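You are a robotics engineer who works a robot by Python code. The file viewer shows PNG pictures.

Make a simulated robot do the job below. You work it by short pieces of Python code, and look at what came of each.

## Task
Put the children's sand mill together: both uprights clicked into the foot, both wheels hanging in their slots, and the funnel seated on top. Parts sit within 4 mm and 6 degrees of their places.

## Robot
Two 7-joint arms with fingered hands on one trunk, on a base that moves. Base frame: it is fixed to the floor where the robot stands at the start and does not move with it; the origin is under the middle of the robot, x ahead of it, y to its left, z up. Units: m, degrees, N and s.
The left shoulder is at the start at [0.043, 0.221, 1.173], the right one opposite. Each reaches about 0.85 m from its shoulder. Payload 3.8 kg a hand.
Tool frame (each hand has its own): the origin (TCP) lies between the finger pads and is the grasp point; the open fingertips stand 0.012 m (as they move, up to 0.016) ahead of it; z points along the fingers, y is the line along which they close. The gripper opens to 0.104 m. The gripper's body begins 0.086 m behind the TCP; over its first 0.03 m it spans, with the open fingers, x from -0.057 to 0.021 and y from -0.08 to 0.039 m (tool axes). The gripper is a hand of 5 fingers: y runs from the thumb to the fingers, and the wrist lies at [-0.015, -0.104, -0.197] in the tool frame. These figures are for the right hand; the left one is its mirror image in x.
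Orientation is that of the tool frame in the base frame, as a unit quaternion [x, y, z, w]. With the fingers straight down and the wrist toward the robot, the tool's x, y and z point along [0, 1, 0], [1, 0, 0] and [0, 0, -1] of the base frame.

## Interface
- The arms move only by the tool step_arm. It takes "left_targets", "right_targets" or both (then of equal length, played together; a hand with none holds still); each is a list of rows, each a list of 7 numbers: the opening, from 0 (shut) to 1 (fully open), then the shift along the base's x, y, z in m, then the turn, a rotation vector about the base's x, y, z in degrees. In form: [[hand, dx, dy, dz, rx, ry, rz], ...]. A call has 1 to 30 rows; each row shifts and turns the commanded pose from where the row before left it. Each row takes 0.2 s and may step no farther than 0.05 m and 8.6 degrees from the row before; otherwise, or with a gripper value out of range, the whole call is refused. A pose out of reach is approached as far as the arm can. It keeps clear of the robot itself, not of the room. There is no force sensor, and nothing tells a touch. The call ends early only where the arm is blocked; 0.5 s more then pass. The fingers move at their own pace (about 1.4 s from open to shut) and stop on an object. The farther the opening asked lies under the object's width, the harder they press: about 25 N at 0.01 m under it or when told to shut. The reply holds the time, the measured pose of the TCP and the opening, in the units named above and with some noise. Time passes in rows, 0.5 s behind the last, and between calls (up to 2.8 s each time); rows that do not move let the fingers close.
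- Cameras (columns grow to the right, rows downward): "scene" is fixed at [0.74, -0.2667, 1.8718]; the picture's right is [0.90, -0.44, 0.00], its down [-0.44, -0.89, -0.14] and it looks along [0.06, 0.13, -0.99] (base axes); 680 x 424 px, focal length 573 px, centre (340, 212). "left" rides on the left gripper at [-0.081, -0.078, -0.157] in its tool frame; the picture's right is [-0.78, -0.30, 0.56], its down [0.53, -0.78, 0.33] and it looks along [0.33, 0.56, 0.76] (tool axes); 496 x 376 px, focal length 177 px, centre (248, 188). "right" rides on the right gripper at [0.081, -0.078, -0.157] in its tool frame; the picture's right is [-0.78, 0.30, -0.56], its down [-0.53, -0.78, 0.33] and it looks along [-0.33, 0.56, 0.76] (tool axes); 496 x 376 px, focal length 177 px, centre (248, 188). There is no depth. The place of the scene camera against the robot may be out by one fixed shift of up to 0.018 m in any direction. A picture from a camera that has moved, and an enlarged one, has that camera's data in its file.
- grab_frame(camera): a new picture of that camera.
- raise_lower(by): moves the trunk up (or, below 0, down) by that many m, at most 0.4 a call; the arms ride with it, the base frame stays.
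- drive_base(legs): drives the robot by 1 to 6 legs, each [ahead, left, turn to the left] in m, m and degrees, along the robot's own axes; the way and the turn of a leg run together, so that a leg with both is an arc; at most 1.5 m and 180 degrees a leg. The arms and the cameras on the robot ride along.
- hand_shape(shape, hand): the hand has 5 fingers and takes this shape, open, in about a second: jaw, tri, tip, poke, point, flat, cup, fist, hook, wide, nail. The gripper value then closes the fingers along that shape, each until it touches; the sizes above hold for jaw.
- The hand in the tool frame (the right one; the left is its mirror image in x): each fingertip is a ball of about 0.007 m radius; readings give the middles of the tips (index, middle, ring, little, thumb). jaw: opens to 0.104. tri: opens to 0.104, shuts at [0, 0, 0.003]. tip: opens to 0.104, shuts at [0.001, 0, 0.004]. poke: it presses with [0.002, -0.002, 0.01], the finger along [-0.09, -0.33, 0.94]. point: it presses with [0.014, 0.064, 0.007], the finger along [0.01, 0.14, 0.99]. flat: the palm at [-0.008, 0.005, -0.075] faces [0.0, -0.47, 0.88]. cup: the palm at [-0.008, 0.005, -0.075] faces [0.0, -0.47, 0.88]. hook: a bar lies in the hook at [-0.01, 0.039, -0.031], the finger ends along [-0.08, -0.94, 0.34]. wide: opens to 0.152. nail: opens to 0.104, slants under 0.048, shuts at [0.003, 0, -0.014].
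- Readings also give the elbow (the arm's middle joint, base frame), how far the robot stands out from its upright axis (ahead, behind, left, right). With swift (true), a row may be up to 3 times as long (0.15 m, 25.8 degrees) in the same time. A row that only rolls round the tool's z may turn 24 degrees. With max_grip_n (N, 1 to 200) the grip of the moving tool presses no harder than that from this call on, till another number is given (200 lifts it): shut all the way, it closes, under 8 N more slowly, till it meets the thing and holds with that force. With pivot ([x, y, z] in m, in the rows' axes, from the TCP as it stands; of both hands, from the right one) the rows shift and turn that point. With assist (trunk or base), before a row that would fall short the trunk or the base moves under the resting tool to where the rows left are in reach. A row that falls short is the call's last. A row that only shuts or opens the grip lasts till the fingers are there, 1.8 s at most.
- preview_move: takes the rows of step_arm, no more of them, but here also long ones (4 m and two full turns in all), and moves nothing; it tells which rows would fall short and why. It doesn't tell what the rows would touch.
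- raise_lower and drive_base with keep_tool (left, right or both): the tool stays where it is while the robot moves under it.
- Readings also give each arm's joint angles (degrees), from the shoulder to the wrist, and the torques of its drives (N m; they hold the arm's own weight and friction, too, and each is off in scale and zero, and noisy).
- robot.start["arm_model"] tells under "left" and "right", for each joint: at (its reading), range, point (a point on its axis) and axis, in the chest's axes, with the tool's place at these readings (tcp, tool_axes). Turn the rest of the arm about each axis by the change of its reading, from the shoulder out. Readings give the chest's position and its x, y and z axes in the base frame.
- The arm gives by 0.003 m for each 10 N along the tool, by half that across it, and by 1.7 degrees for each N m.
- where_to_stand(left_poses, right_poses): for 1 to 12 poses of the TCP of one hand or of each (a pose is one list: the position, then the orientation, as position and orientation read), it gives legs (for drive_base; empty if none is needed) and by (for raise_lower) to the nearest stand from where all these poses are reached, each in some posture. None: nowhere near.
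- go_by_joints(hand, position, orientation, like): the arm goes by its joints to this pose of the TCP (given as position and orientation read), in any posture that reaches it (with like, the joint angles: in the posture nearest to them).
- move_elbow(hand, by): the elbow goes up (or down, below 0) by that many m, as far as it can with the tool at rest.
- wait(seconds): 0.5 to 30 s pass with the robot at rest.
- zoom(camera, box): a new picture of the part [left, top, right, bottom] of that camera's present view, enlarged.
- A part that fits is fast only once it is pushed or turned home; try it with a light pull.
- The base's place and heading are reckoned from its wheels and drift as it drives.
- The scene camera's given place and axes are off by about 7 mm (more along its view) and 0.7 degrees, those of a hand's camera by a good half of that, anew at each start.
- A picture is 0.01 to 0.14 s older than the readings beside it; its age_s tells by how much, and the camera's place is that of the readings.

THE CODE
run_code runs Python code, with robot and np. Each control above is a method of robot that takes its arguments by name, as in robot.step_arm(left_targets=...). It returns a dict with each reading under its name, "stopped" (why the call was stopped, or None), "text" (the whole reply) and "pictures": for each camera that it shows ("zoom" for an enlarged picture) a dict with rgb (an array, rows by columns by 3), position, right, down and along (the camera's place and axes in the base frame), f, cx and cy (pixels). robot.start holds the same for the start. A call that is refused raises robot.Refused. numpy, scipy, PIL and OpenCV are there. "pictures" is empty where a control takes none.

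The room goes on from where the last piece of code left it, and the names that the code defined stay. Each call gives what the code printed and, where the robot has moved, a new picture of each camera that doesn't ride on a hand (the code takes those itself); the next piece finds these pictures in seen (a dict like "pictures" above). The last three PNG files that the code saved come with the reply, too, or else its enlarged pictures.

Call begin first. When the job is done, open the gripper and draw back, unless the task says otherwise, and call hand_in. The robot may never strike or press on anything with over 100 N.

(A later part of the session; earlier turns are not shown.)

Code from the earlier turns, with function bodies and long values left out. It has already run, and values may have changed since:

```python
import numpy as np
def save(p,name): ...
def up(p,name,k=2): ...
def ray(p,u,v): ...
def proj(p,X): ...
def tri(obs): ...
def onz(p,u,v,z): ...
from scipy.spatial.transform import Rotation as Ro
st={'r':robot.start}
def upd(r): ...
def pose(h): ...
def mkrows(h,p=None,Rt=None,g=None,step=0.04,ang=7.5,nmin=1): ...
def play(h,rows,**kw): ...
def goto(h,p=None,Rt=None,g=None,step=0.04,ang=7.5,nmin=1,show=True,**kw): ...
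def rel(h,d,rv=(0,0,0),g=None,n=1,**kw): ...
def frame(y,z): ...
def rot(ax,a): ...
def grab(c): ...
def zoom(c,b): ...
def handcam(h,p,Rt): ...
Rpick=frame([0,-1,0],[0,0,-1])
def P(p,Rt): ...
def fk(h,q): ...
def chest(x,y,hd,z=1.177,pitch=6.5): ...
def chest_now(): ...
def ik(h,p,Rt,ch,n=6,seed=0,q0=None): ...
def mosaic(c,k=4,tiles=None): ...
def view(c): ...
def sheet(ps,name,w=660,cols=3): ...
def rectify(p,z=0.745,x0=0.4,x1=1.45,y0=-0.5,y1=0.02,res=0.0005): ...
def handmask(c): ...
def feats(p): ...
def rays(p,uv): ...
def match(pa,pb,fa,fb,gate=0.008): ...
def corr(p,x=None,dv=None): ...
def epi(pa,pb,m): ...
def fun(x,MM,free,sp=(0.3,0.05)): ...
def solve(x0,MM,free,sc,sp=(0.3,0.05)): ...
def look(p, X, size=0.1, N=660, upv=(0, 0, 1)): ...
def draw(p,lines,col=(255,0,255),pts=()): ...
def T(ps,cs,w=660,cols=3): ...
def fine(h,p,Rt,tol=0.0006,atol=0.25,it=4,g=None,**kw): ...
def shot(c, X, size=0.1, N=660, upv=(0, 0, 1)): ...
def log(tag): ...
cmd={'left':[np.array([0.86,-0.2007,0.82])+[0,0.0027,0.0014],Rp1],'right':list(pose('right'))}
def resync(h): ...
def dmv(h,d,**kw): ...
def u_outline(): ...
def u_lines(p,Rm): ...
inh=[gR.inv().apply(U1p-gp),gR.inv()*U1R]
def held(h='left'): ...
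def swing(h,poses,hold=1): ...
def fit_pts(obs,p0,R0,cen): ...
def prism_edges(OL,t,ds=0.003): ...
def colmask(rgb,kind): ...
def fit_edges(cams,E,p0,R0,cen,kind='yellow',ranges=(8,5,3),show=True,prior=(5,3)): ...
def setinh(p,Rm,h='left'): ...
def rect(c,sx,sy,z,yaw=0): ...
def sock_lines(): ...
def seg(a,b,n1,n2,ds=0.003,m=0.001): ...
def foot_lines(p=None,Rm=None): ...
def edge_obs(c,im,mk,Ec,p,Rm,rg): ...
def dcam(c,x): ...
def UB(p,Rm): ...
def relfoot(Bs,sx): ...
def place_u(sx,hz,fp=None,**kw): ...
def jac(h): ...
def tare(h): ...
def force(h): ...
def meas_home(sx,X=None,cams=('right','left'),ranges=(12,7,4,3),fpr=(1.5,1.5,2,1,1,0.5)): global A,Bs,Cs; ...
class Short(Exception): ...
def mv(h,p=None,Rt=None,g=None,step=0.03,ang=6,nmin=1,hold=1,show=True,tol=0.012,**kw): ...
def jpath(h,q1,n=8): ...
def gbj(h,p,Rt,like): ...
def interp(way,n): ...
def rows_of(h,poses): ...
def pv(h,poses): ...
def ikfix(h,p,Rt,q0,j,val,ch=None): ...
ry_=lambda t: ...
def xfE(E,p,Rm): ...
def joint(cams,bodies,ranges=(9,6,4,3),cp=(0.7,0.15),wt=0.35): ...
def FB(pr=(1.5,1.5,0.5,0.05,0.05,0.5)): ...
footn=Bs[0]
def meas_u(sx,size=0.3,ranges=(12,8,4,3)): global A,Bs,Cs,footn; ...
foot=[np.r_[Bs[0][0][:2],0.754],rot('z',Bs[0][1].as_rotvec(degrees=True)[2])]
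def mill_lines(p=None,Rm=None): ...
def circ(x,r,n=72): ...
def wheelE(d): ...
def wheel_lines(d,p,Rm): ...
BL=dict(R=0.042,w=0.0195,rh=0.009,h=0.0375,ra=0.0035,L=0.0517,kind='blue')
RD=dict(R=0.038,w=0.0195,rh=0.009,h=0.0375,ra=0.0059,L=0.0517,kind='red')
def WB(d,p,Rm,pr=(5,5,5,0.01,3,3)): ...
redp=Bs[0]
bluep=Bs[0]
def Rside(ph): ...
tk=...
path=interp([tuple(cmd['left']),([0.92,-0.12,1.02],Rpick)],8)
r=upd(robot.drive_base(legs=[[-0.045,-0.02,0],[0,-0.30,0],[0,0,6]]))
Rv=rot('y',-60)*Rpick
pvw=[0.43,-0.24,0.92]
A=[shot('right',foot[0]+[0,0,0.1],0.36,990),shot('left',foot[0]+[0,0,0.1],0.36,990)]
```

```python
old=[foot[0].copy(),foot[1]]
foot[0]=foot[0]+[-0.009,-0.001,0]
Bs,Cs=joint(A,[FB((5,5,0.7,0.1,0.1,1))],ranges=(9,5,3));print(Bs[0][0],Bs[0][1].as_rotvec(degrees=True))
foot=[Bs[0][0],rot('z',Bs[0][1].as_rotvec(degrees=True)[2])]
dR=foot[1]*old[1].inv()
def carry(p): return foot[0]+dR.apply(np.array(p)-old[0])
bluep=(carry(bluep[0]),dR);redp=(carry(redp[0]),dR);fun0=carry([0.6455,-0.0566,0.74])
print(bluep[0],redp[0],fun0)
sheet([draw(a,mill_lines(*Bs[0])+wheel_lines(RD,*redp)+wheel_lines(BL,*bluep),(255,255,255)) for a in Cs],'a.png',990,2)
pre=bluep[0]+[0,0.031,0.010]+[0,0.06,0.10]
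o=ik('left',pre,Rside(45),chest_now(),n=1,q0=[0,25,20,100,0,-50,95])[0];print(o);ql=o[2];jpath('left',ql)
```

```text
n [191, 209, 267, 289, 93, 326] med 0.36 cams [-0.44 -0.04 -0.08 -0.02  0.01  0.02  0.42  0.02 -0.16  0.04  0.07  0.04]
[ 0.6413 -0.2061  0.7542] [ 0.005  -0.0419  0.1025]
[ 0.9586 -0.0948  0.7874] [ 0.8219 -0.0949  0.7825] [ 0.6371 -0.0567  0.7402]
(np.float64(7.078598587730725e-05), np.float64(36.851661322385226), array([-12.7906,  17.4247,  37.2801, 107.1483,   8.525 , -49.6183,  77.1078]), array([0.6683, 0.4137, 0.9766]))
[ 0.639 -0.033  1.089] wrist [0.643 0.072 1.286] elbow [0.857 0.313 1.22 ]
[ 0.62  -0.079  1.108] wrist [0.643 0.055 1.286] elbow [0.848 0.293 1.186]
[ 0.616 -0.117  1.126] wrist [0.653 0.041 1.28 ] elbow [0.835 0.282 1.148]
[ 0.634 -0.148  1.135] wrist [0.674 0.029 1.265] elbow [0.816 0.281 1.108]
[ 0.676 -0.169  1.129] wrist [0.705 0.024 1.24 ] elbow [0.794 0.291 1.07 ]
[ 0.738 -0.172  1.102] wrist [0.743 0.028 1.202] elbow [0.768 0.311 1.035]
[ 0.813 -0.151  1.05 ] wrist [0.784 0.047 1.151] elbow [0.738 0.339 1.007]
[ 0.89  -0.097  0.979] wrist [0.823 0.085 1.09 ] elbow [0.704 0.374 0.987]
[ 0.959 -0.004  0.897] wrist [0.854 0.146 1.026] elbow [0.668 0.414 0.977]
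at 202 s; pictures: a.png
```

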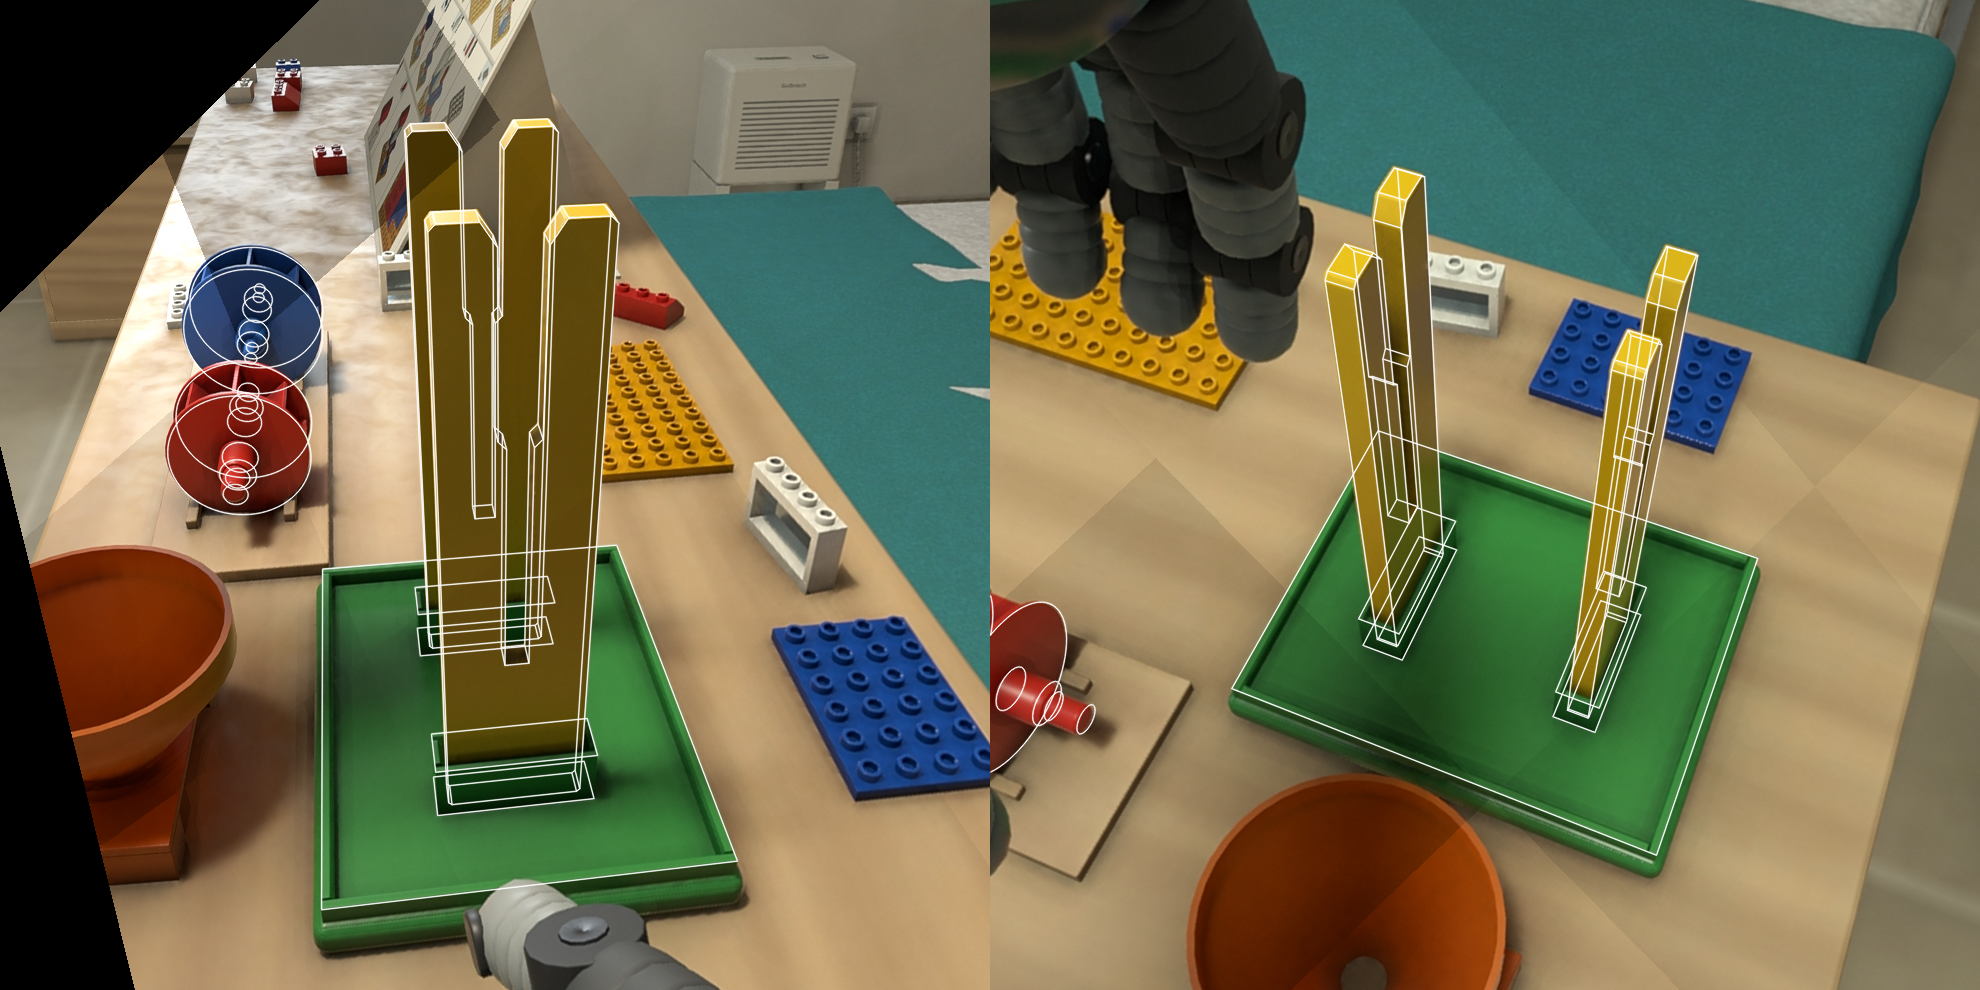

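```python
o=ik('left',[0.95,0.0,1.04],Rside(45),chest_now(),n=1,q0=ql)[0];print(o)
gbj('left',[0.95,0.0,1.04],Rside(45),o[2])
offB=np.array([0,0.031,0.010]);GB=bluep[0]+offB;Rs=Rside(45)
topB=foot[0]+[0,0,0.222+0.03]+offB
pv('left',[(GB+[0,0.03,0.05],Rs),(GB,Rs),(GB+[0,0,0.12],Rs),([0.8,-0.1,1.04],Rs),(topB,Rs),(foot[0]+[0,0,0.0715]+offB,Rs)])
mv('left',GB+[0,0.035,0.05],Rs,g=0.55,hold=2)
A=[shot('right',bluep[0]+[0,0.02,0.02],0.2),shot('left',bluep[0]+[0,0.02,0.01],0.18)]
Bs,Cs=joint(A,[WB(BL,*bluep,pr=(3,3,1,0.01,0.3,1))],ranges=(9,5,3));print(Bs[0][0],Bs[0][1].as_rotvec(degrees=True))
sheet([draw(a,wheel_lines(BL,*Bs[0]),(255,255,0)) for a in Cs],'a.png');print(st['r']['left_fingertips'])
```

```text
(np.float64(0.00021477169414685663), np.float64(21.946937710272692), array([ -9.0497,  26.5843,  43.2111, 122.0531,  15.8532, -73.5132,  77.5041]), array([0.7139, 0.3968, 0.9949]))
left [0.9502 0.0001 1.0393] err [ 0.2  0.1 -0.7] [-0.1  0.3 -0.1] q [-29  44  44 122  23 -66  98]
every row is in reach
left [ 0.9585 -0.0288  0.8462] err [-0.1 -0.  -1.2] [-0.   0.2 -0.1] w 0.0565 q [-18  34  21  97   2 -41 106]
n [130, 138] med 0.41 cams [-0.19 -0.26 -0.21 -0.07  0.13 -0.07  0.16  0.23 -0.02  0.04 -0.02 -0.02]
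[ 0.959  -0.0943  0.7878] [0.0001 0.0622 0.0936]
[[-0.0058, 0.0347, 0.0042], [0.011, 0.0367, 0.0038], [0.0284, 0.0355, -0.0003], [0.0416, 0.038, -0.0122], [0.0005, -0.0361, 0.0033]]
at 207 s; pictures: scene, a.png
```

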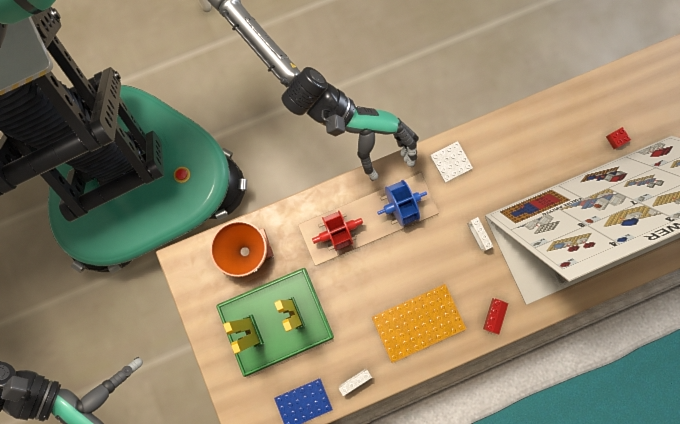

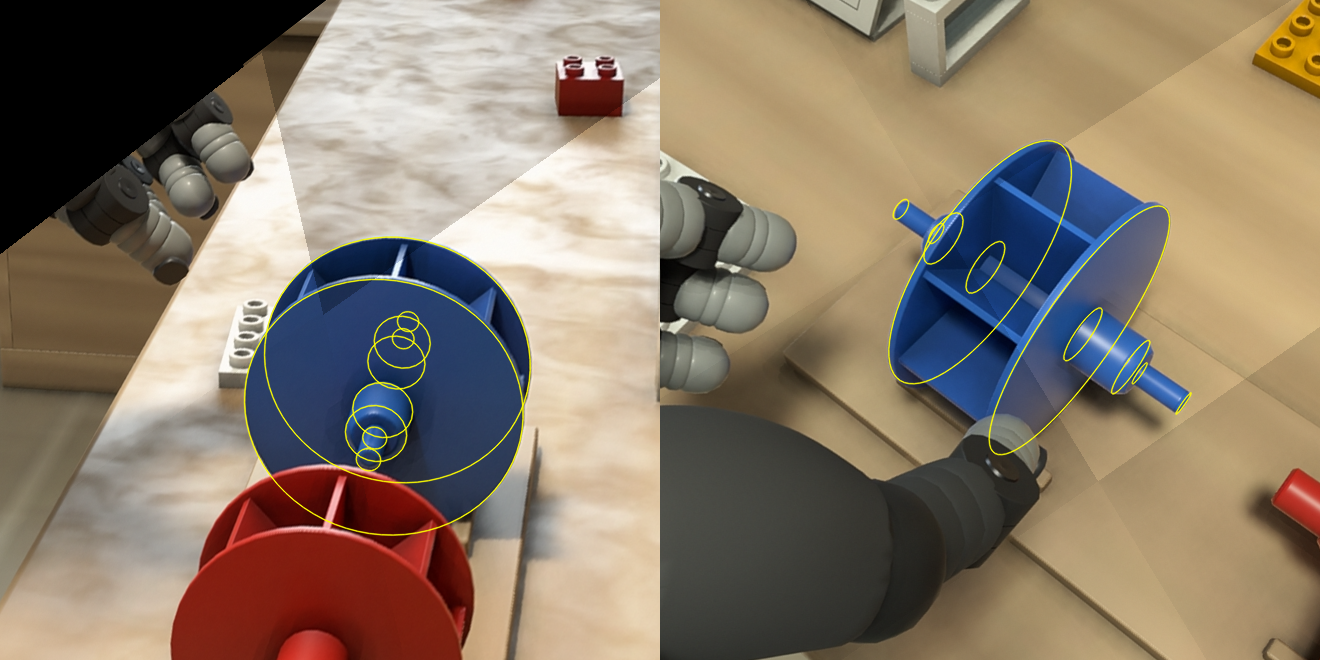

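```python
bluep=(Bs[0][0],rot('z',0.1));offB=np.array([0,0.030,0.010]);GB=bluep[0]+offB
mv('left',GB+[0,0.015,0.015],step=0.012)
mv('left',GB,step=0.005,hold=3)
for g in (0.42,0.33,0.2): r=mv('left',g=g,hold=2,max_grip_n=18)
print(r['left_fingertips'])
setinh(*bluep)
A=[draw(shot('left',bluep[0]+[0,0.01,0.0],0.15),wheel_lines(BL,*held()),(255,255,0))]
r=dmv('left',[0,0,0.03],step=0.006,hold=2);print(r['left_fingertips'])
A+=[draw(shot(c,held()[0]+[0,0.01,0.0],0.15),wheel_lines(BL,*held()),(255,255,0)) for c in('left','right')]
sheet(A,'a.png')
```

```text
left [ 0.959  -0.05    0.8126] err [-0.  -0.7 -0.2] [-0.   0.2 -0.1] w 0.0565 q [-11  32  17  88  -2 -37 106]
left [ 0.9594 -0.0641  0.7979] err [0.4 0.2 0.1] [-0.   0.2 -0.1] w 0.0565 q [ -7  31  15  82  -5 -35 106]
left [ 0.9594 -0.064   0.7978] err [ 0.4  0.3 -0. ] [-0.   0.2 -0.1] w 0.0431 q [ -7  31  15  82  -5 -35 106]
left [ 0.9594 -0.0638  0.7981] err [0.4 0.5 0.3] [-0.   0.2 -0.1] w 0.0334 q [ -7  31  15  82  -5 -35 106]
left [ 0.9595 -0.0639  0.798 ] err [0.5 0.4 0.2] [-0.   0.2 -0.1] w 0.0312 q [ -7  31  15  82  -5 -35 106]
[[-0.0057, 0.0233, 0.0038], [0.0117, 0.0242, 0.0034], [0.0282, 0.0182, 0.0], [0.043, 0.0205, -0.0118], [0.0001, -0.0225, 0.0017]]
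left [ 0.9588 -0.0635  0.8283] err [-0.2  0.8  0.5] [-0.  -0.1 -0.1] w 0.031 q [ -9  33  16  88  -2 -40 106]
[[-0.0057, 0.0233, 0.0038], [0.0117, 0.0242, 0.0034], [0.0282, 0.0182, 0.0], [0.043, 0.0205, -0.0118], [0.0001, -0.0225, 0.0017]]
at 216 s; pictures: scene, a.png
```

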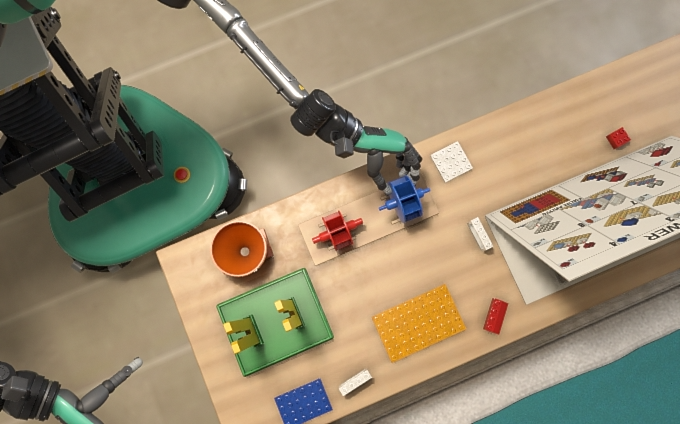

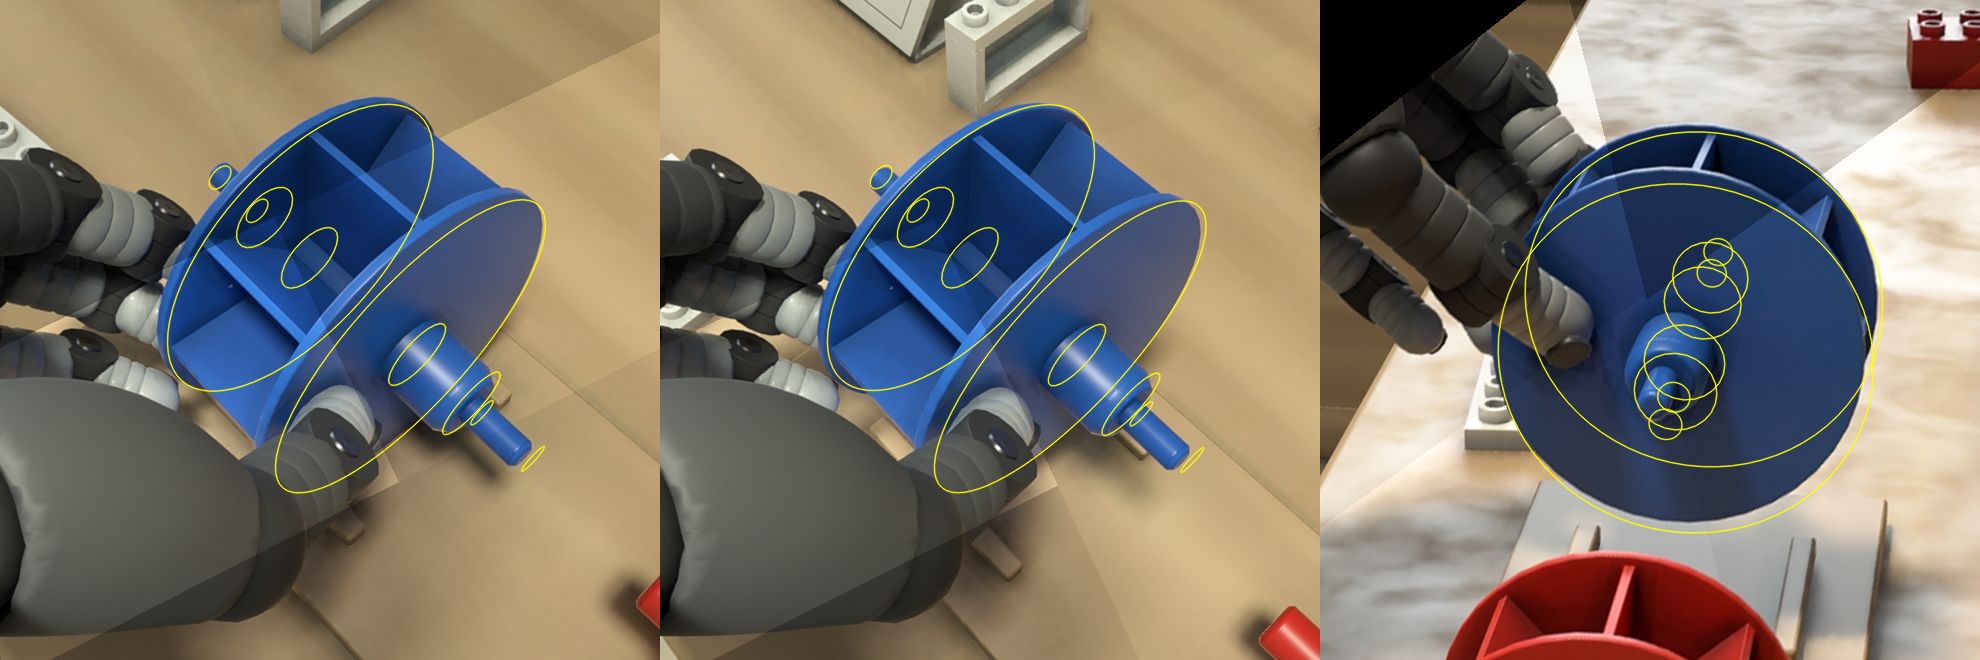

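```python
Bs,Cs=joint([shot(c,held()[0],0.15) for c in('left','right')],[WB(BL,*held())],ranges=(16,10,6,3));print(Bs[0][0],Bs[0][1].as_rotvec(degrees=True));setinh(*Bs[0])
def wheel_target(hz,fp=None,dxy=(0,0)):
    fp,fR=foot if fp is None else fp
    pt=fp+fR.apply([dxy[0],dxy[1],hz])
    # keep the hand's roll about the axle as in Rs: smallest turn that puts the axle along the foot's x
    ax=(Rs*inh[1]).apply([1,0,0]);tg=fR.apply([1,0,0]);c=np.cross(ax,tg)
    Rh=Ro.from_rotvec(c/max(np.linalg.norm(c),1e-9)*np.arcsin(np.linalg.norm(c)))*Rs
    return pt-Rh.apply(inh[0]),Rh
def meas_w(d,size=0.2,ranges=(10,6,4,3),dz=-0.03):
    global A,Bs,Cs,footn
    p,Rm=held();X=p+[0,0,dz]
    A=[shot('right',X,size,990),shot('left',X,size,990)]
    Bs,Cs=joint(A,[FB(),WB(d,p,Rm)],ranges=ranges)
    fp,fR=Bs[0];dd=fR.inv().apply(Bs[1][0]-fp);ax=(fR.inv()*Bs[1][1]).apply([1,0,0])
    print('wheel centre vs foot mm',np.round(dd*1000,1),'axle yaw,pitch deg',np.round(np.degrees(ax[1:]),2),'foot',fp,np.round(fR.as_rotvec(degrees=True),2))
    setinh(*Bs[1]);footn=Bs[0]
    sheet([draw(draw(a,wheel_lines(d,*Bs[1]),(0,255,255)),mill_lines(*Bs[0]),(255,255,255)) for a in Cs],'a.png',990,2)
    return dd
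pT,RT=wheel_target(0.222+0.025)
way=[tuple(cmd['left']),(GB+[0,0,0.11],Rs),([0.80,-0.07,1.01],RT),([pT[0],-0.09,pT[2]+0.01],RT),(pT,RT)]
path=interp(way,7);pv('left',path);swing('left',path,hold=2)
meas_w(BL,0.22)
```

```text
n [122, 130] med 0.41 cams [ 0.23  0.15  0.14  0.01 -0.02 -0.01 -0.27 -0.17 -0.14 -0.04  0.1  -0.03]
[ 0.9602 -0.0927  0.8182] [-0.0044  0.6702 -1.3281]
every row is in reach
left [ 0.6388 -0.1778  1.0112] err [-0.2 -0.8 -0.1] [-0.1 -0.1 -0.1] w 0.0303 q [ 24  19 -24 111 -26 -97 116] elbow [0.6596, 0.2387, 0.9918]
n [0, 116, 184, 323, 31, 18, 113, 125] med 0.57 cams [-0.55 -0.66 -0.18  0.02  0.06 -0.05  0.45  0.74 -0.02  0.1   0.14 -0.03]
wheel centre vs foot mm [ -0.3  -0.5 247.3] axle yaw,pitch deg [0.8  0.22] foot [ 0.6417 -0.2065  0.7543] [-0.   -0.02 -0.17]
at 222 s; pictures: scene, a.png
```

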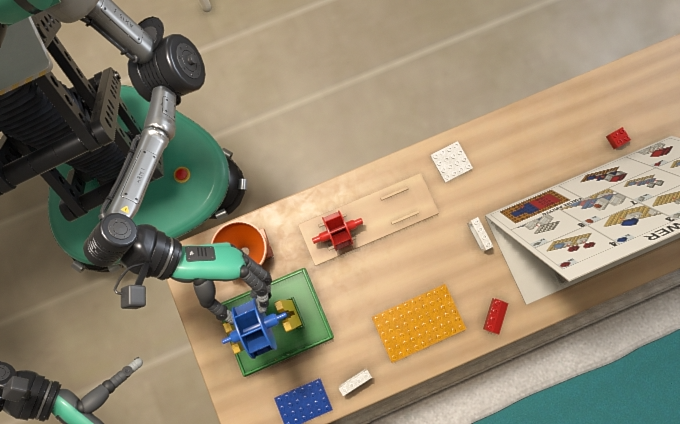

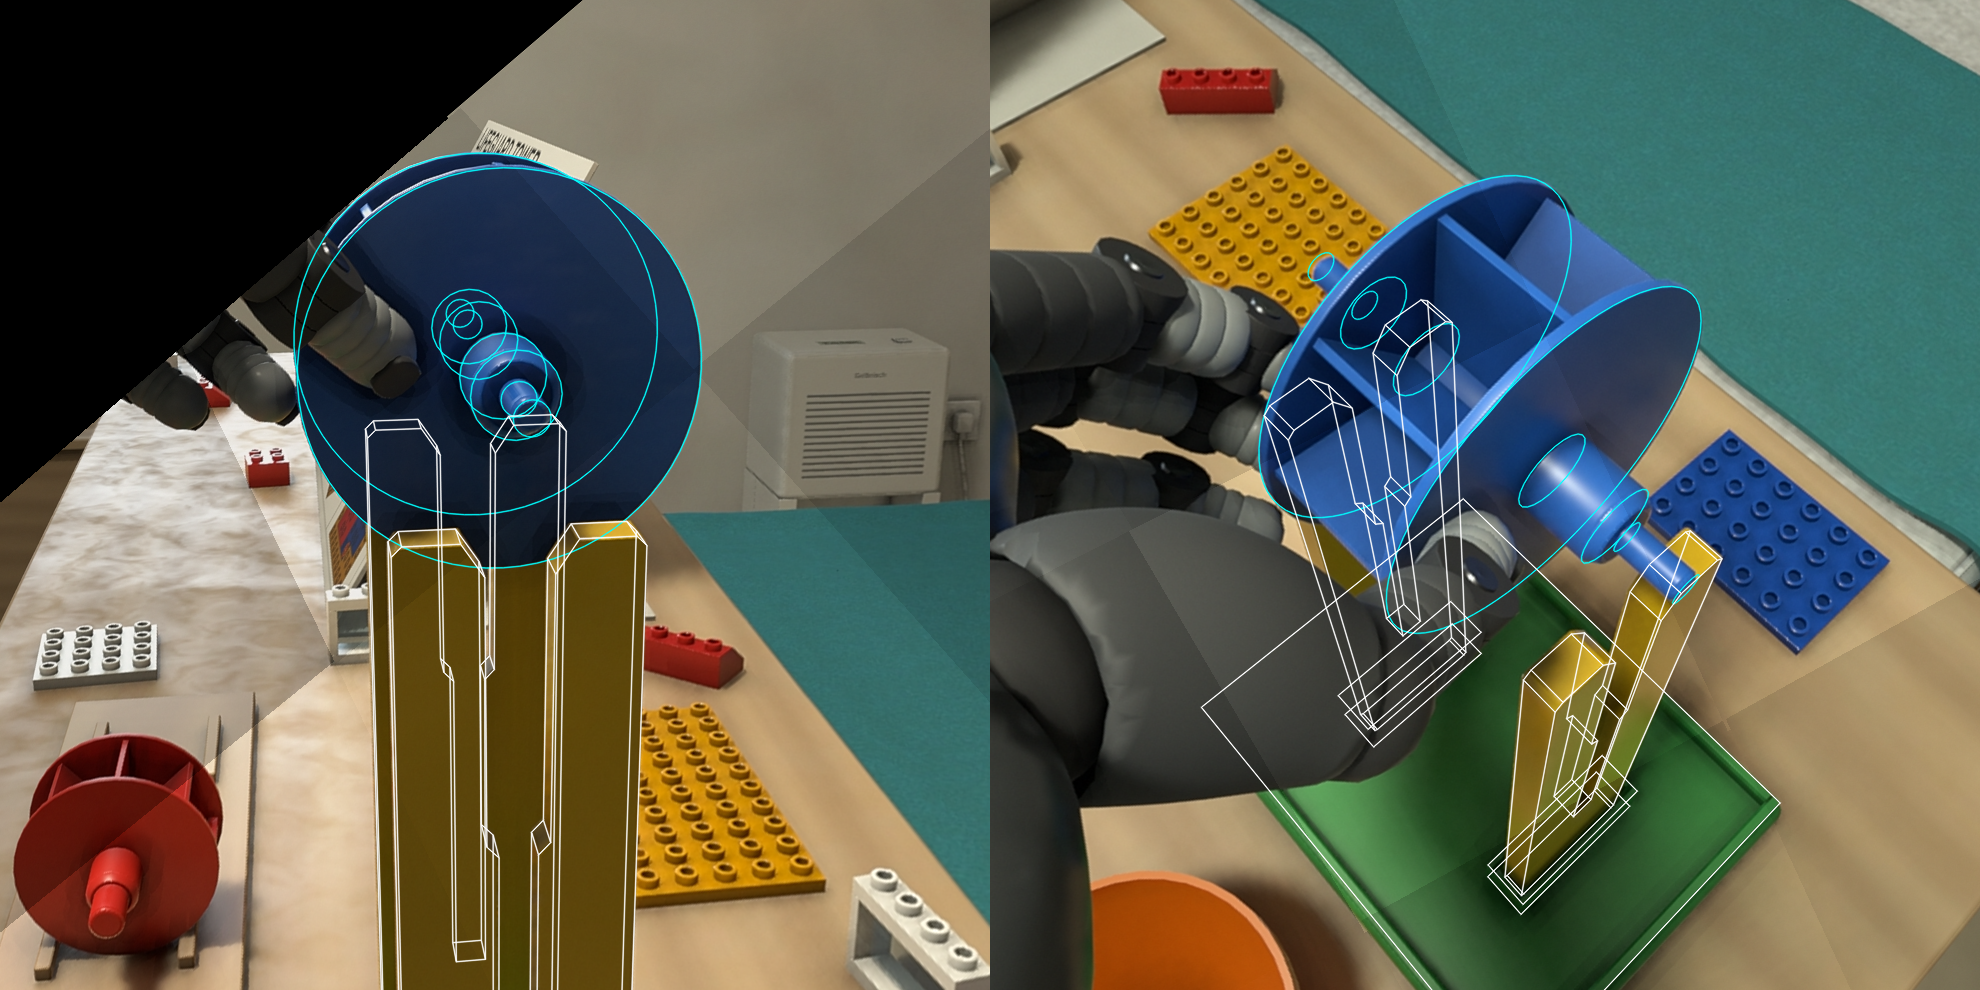

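```python
def lower_wheel(h0,h1,stp=0.004,fmax=3.5):
    hz=h0
    while hz>h1+1e-6:
        hz=max(h1,hz-stp);p,Rh=wheel_target(hz,footn)
        r=mv('left',p,Rh,hold=0,show=False);F_=force('left')
        print(round(hz,3),np.round((pose('left')[0]-p)*1000,1),F_,r['left_gripper_width'])
        if F_[2]>fmax: print('force!');break
    return hz
p,Rh=wheel_target(0.238,footn);mv('left',p,Rh,step=0.004,hold=2);tare('left')
hz=lower_wheel(0.238,0.205,0.003)
meas_w(BL,0.22)
```

```text
left [ 0.6403 -0.1764  1.003 ] err [0.7 0.8 1. ] [-0.  -0.1  0.3] w 0.0307 q [ 22  19 -24 111 -26 -96 117]
0.235 [0.2 0.8 0.4] [0.1 0.4 0. ] 0.0307
0.232 [-1.   1.4  0.9] [-0.3 -0.3 -0. ] 0.0307
0.229 [0.3 2.2 0.7] [-0.   0.3 -0.4] 0.0307
0.226 [ 1.3  0.2 -0.3] [-0.3  0.7  0.6] 0.0307
0.223 [ 1.7  1.1 -0.3] [ 0.   0.2 -0.1] 0.0307
0.22 [-0.4 -0.4 -0.9] [ 0.1 -0.1 -0.4] 0.0307
0.217 [0.3 0.3 0.7] [ 0.2 -0.  -0.3] 0.0307
0.214 [ 0.1  0.6 -0.8] [ 0.  -0.1 -0.2] 0.0307
0.211 [0.9 0.6 0.6] [ 0.   0.1 -0.3] 0.0307
0.208 [ 1.3 -0.4 -0.3] [ 0.3 -1.  -1.1] 0.0307
0.205 [ 1.  -0.3  1. ] [ 0.5 -0.5 -0.5] 0.0307
n [42, 123, 221, 293, 24, 61, 106, 82] med 0.47 cams [-0.4  -0.18 -0.19 -0.04  0.11 -0.    0.6   0.1   0.65  0.06  0.09 -0.  ]
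wheel centre vs foot mm [  1.9  -0.8 205.1] axle yaw,pitch deg [-0.53 -0.27] foot [ 0.6404 -0.2058  0.754 ] [-0.01 -0.03  0.08]
at 229 s; pictures: scene, a.png
```

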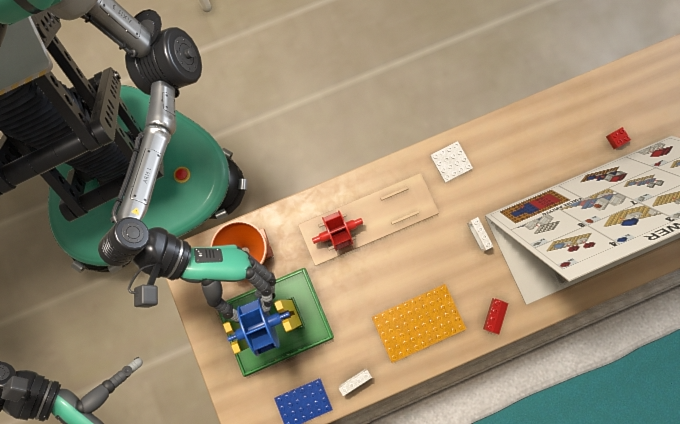

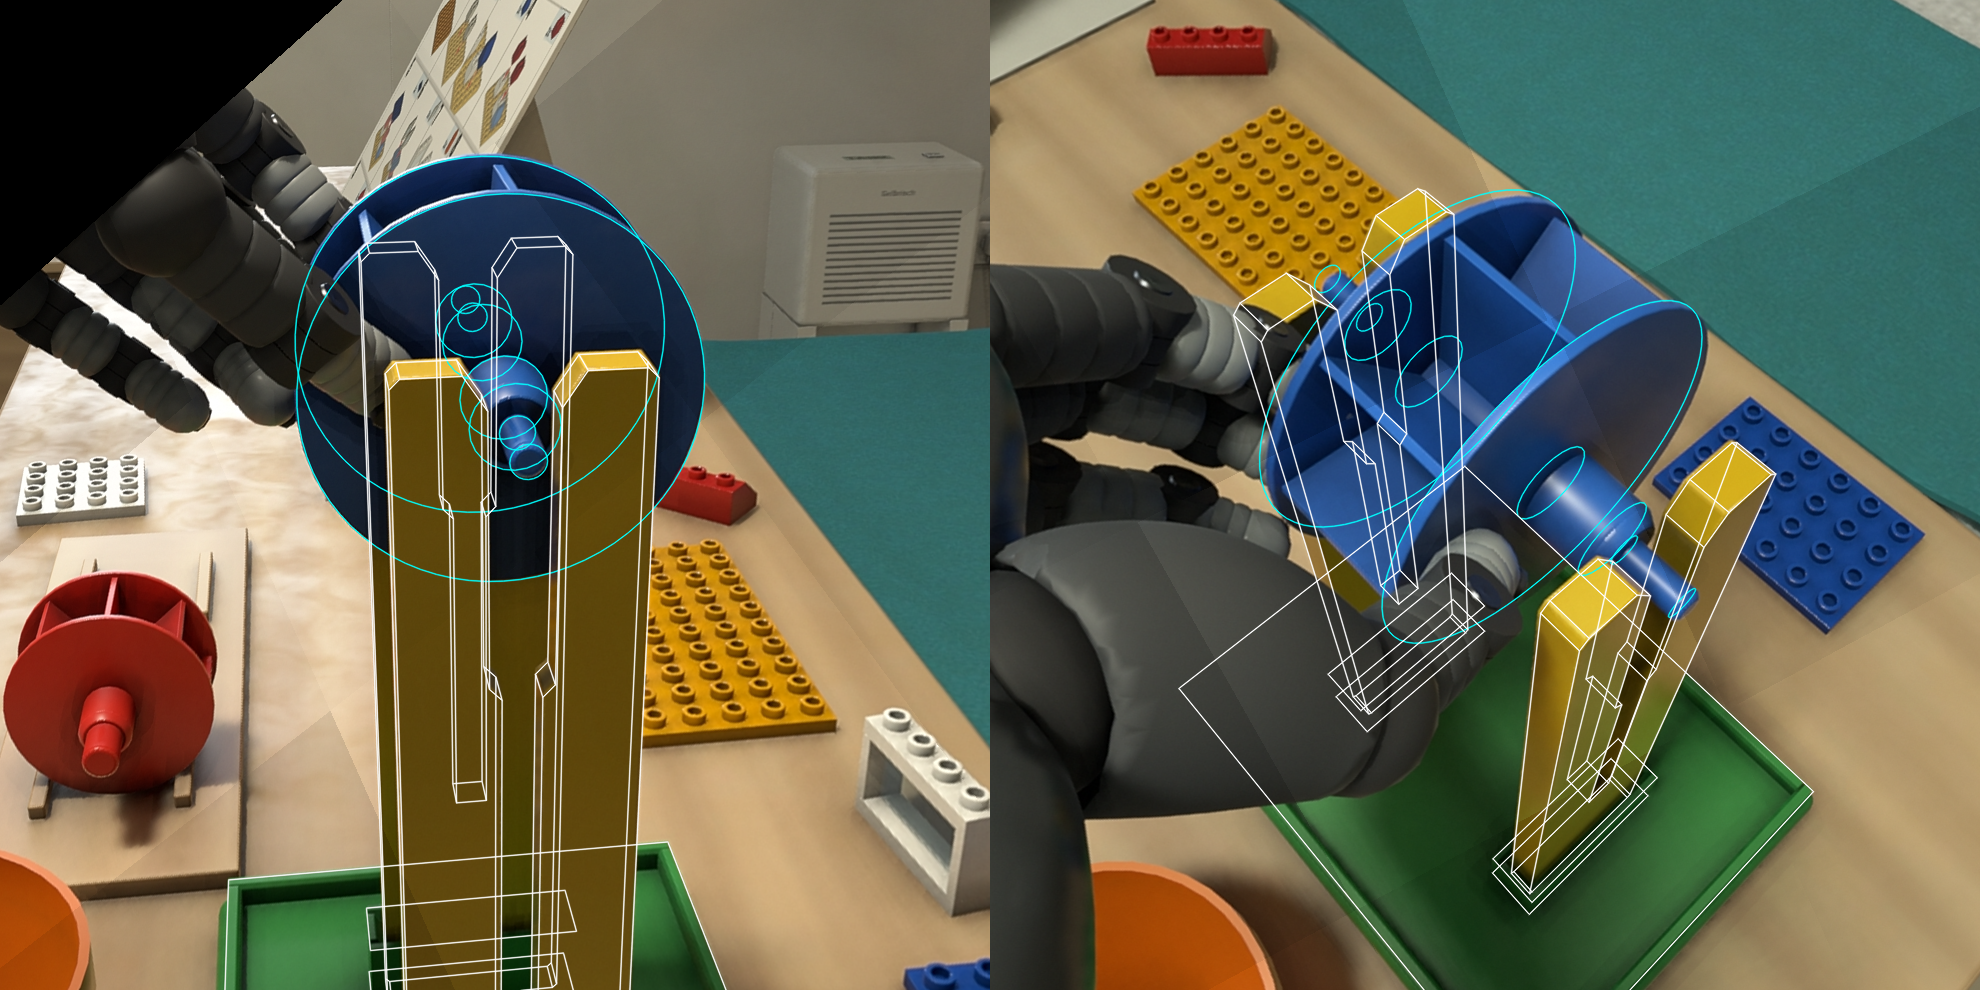

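```python
p,Rm=held()
Bs,Cs=joint(A,[FB(),WB(BL,p+[-0.0015,0,0],rot('z',0.8)*Rm)],ranges=(8,5,3,3),cp=(1,0.2))
fp,fR=Bs[0];print(np.round(fR.inv().apply(Bs[1][0]-fp)*1000,1),np.degrees((fR.inv()*Bs[1][1]).apply([1,0,0])[1:]),fp)
setinh(*Bs[1]);footn=Bs[0]
sheet([draw(draw(a,wheel_lines(BL,*Bs[1]),(0,255,255)),mill_lines(*Bs[0]),(255,255,255)) for a in Cs],'b.png',990,2)
print(wheel_target(0.205,footn)[0]-cmd['left'][0])
hz=lower_wheel(0.205,0.165,0.005)
mv('left',hold=1)
meas_w(BL,0.22,ranges=(8,5,3,3))
```

```text
n [42, 123, 221, 290, 27, 62, 98, 108] med 0.5 cams [-0.53 -0.22 -0.23 -0.05  0.09  0.02  0.87  0.09  0.82  0.06  0.11 -0.02]
[ -0.5  -0.5 205.5] [-0.424  -0.0591] [ 0.6406 -0.2059  0.7541]
[0.0013 0.0002 0.0005]
0.2 [ 0.2 -0.5 -0.6] [ 0.1 -0.1  0.3] 0.0307
0.195 [ 1.   1.6 -0.1] [-0.2 -0.6 -0.5] 0.0307
0.19 [1.2 0.1 0.5] [-0.1 -1.  -0.6] 0.0307
0.185 [-0.1  1.4  0.6] [ 0.5 -1.2 -0.8] 0.0307
0.18 [1.  0.8 0.8] [ 0.4 -0.9 -0.5] 0.0307
0.175 [ 0.1 -0.2  0.3] [ 0.2 -0.6 -0.4] 0.0305
0.17 [0.5 1.4 0.9] [ 0.7 -2.  -1.2] 0.0294
0.165 [0.9 0.9 0.1] [ 0.4 -1.4 -0.6] 0.0295
left [ 0.6419 -0.176   0.9295] err [1.  1.1 0. ] [0.  0.1 0.2] w 0.0295 q [ 17  19 -25 104 -29 -87 125]
n [66, 130, 238, 275, 74, 129, 86, 80] med 0.55 cams [-0.27 -0.27  0.11 -0.03  0.08  0.04  0.22  0.19  0.02  0.12  0.1  -0.1 ]
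wheel centre vs foot mm [  1.6   1.  165. ] axle yaw,pitch deg [0.14 1.6 ] foot [ 0.6414 -0.2057  0.7542] [-0.01 -0.02  0.22]
at 235 s; pictures: scene, b.png, a.png
```

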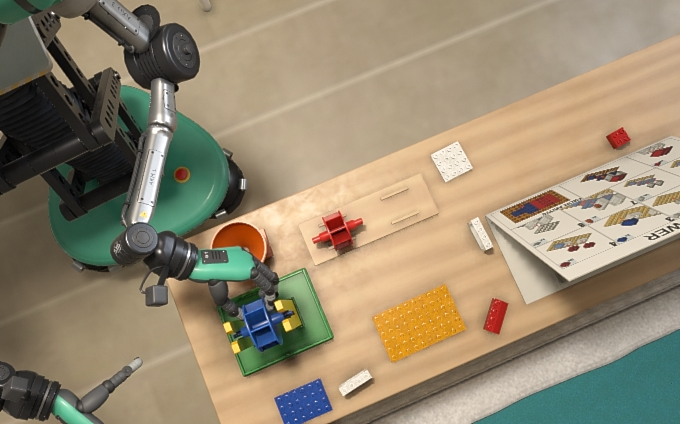

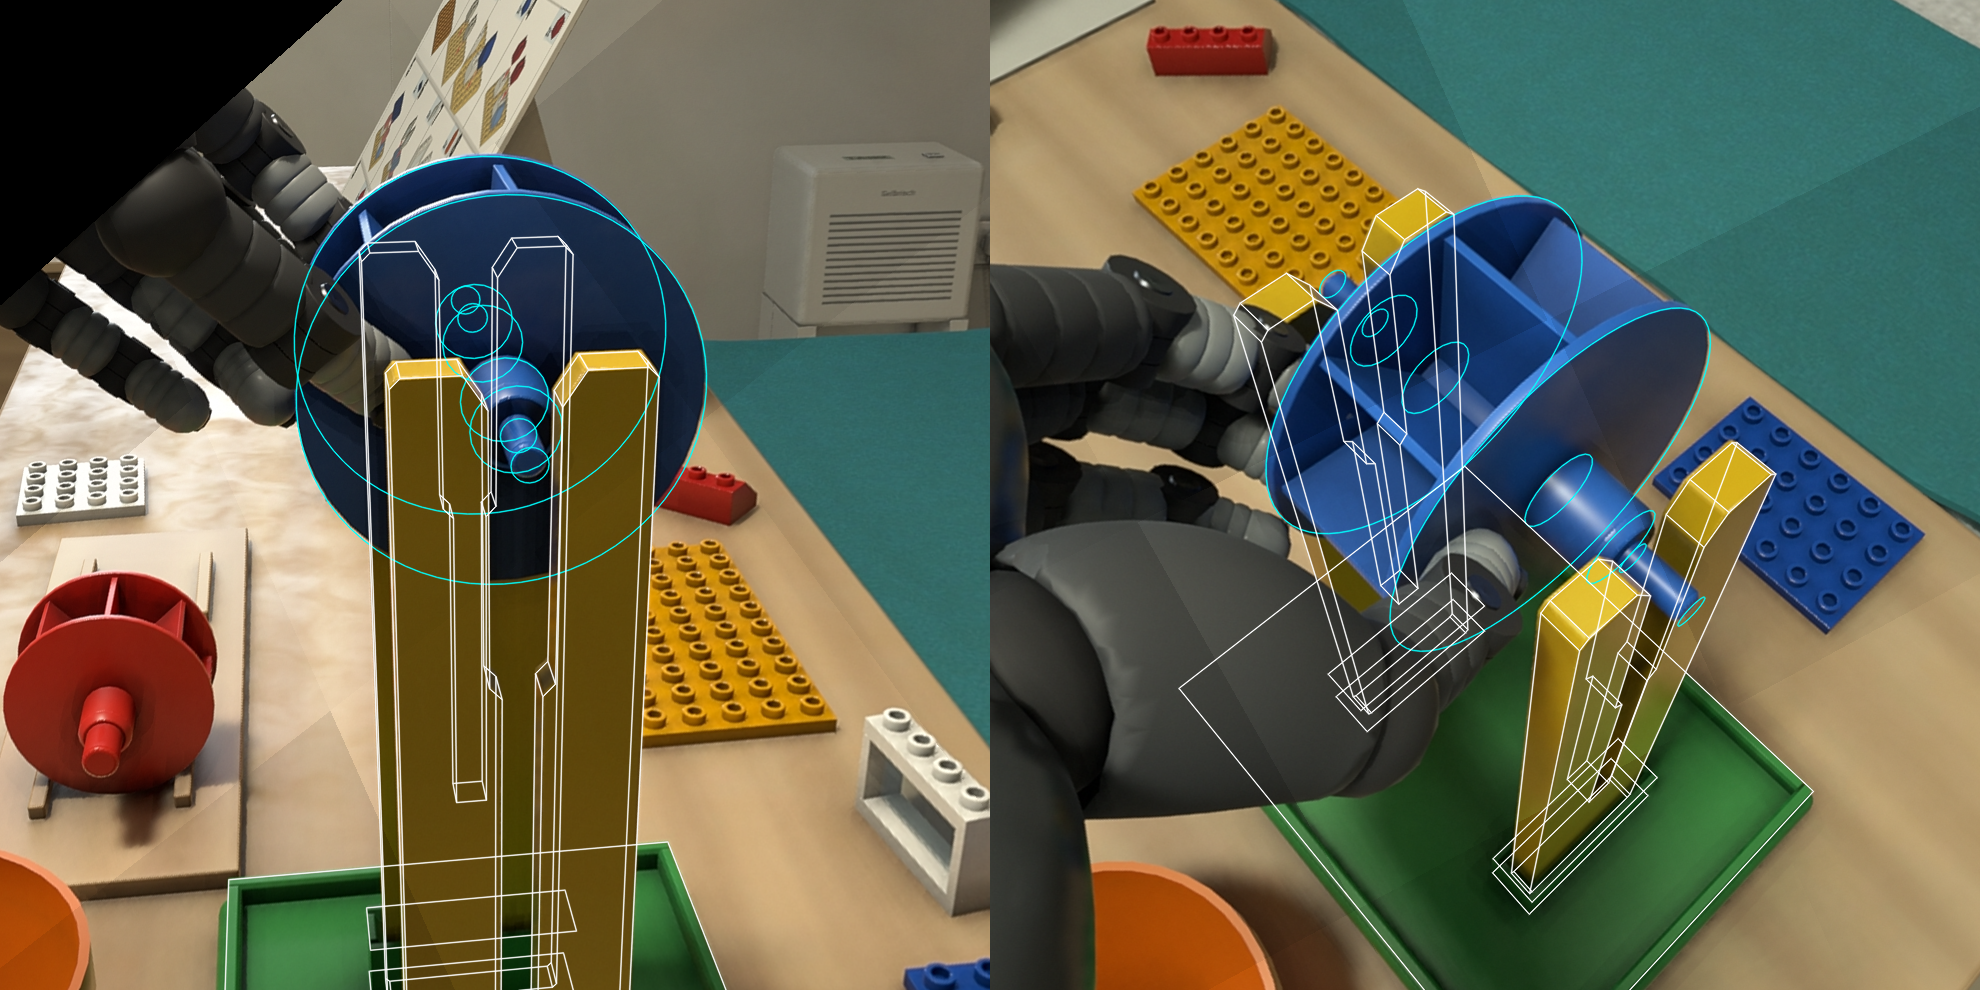

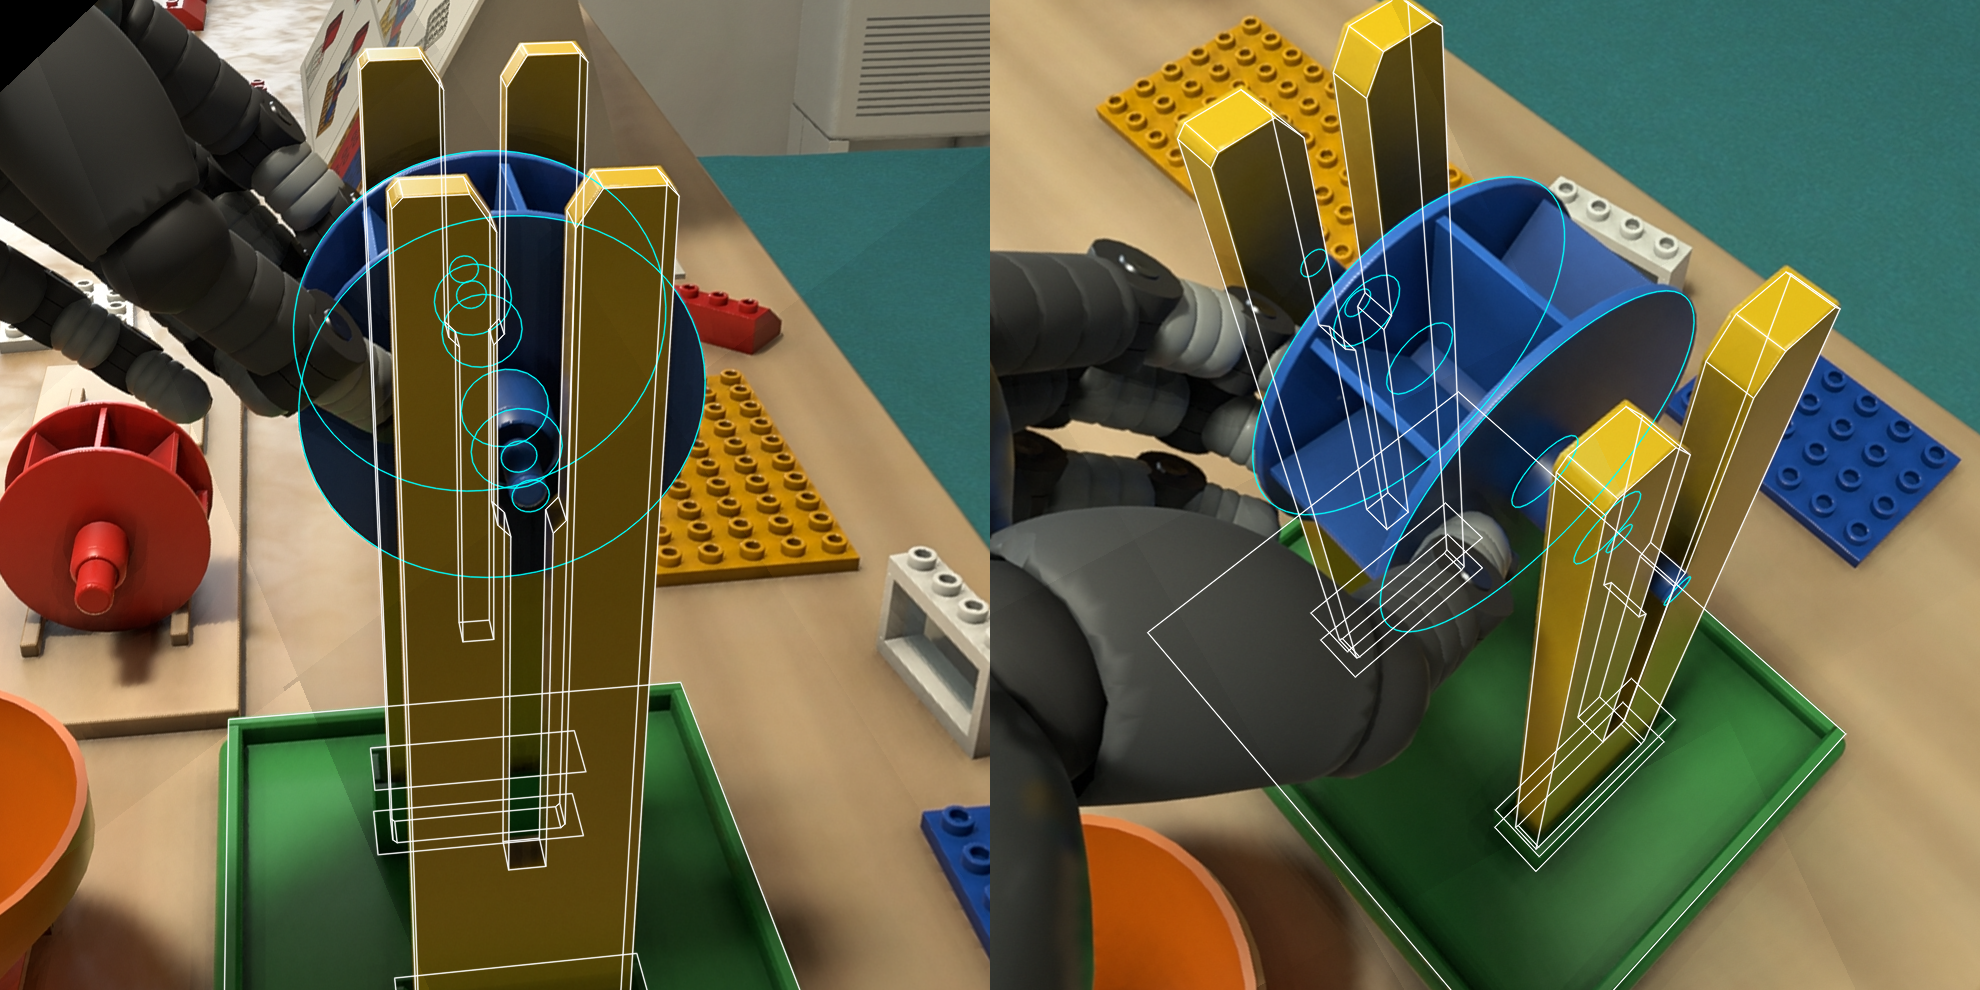

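```python
p,Rh=wheel_target(0.165,footn);mv('left',p,Rh,hold=2);tare('left')
hz=lower_wheel(0.165,0.144,0.003)
if hz<0.145: hz=lower_wheel(hz,0.10,0.005)
mv('left',hold=1)
meas_w(BL,0.26,ranges=(8,5,3,3),dz=0)
sheet([shot('right',[0.64,-0.1,0.84],0.2)],'b.png')
```

```text
left [ 0.6415 -0.1762  0.9298] err [0.9 0.8 0.3] [0.4 0.  0.1] w 0.0295 q [ 17  19 -24 104 -27 -87 124]
0.162 [ 0.1  0.2 -0.3] [0.1 0.2 0.2] 0.0295
0.159 [ 0.2  1.6 -0.9] [ 0.3 -0.1  0.1] 0.0295
0.156 [ 1.3  1.  -0.1] [ 0.2 -0.  -0.1] 0.0307
0.153 [ 0.2  0.4 -0.5] [ 0.1  0.3 -0. ] 0.0307
0.15 [ 1.8  0.3 -0.8] [-0.4 -0.3  0.9] 0.0307
0.147 [1.5 0.5 0.1] [ 0.4 -0.6 -0. ] 0.0307
0.144 [-0.4 -0.9  0.6] [ 0.2 -0.1  0.3] 0.0304
0.139 [ 0.2  1.2 -0.8] [ 0.4 -2.4  0.1] 0.0304
0.134 [-0.4  0.9 -0.1] [ 0.8 -3.   0.2] 0.0304
0.129 [ 0.8  0.4 -0.2] [ 0.5 -1.2 -0.3] 0.0304
0.124 [ 0.9 -0.6  0.8] [ 0.2 -0.8 -0.6] 0.0306
0.119 [-0.3  0.2 -0.9] [-0.2 -0.3  0.2] 0.0304
0.114 [ 0.6 -0.   0.1] [-0.2 -0.4  0.7] 0.0304
0.109 [0.2 0.6 0.5] [ 0.4 -1.9 -0.7] 0.0304
0.104 [ 0.3 -0.3 -0.5] [ 0.1 -0.6 -0.6] 0.0304
0.1 [ 0.2  0.5 -0.6] [ 0.6 -2.3 -1.2] 0.0304
left [ 0.6405 -0.1765  0.8639] err [-0.1  0.5 -0.6] [0.3 0.  0. ] w 0.0304 q [ 15  18 -26  96 -30 -79 132]
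n [156, 148, 230, 284, 64, 173, 56, 69] med 0.46 cams [-0.44 -0.48 -0.3  -0.02  0.08 -0.02  0.51  0.5   0.19  0.04  0.17 -0.06]
wheel centre vs foot mm [  0.2  -0.1 100.7] axle yaw,pitch deg [ 0.24 -0.84] foot [ 0.641  -0.2061  0.7543] [-0.   -0.02  0.17]
at 245 s; pictures: scene, a.png, b.png
```

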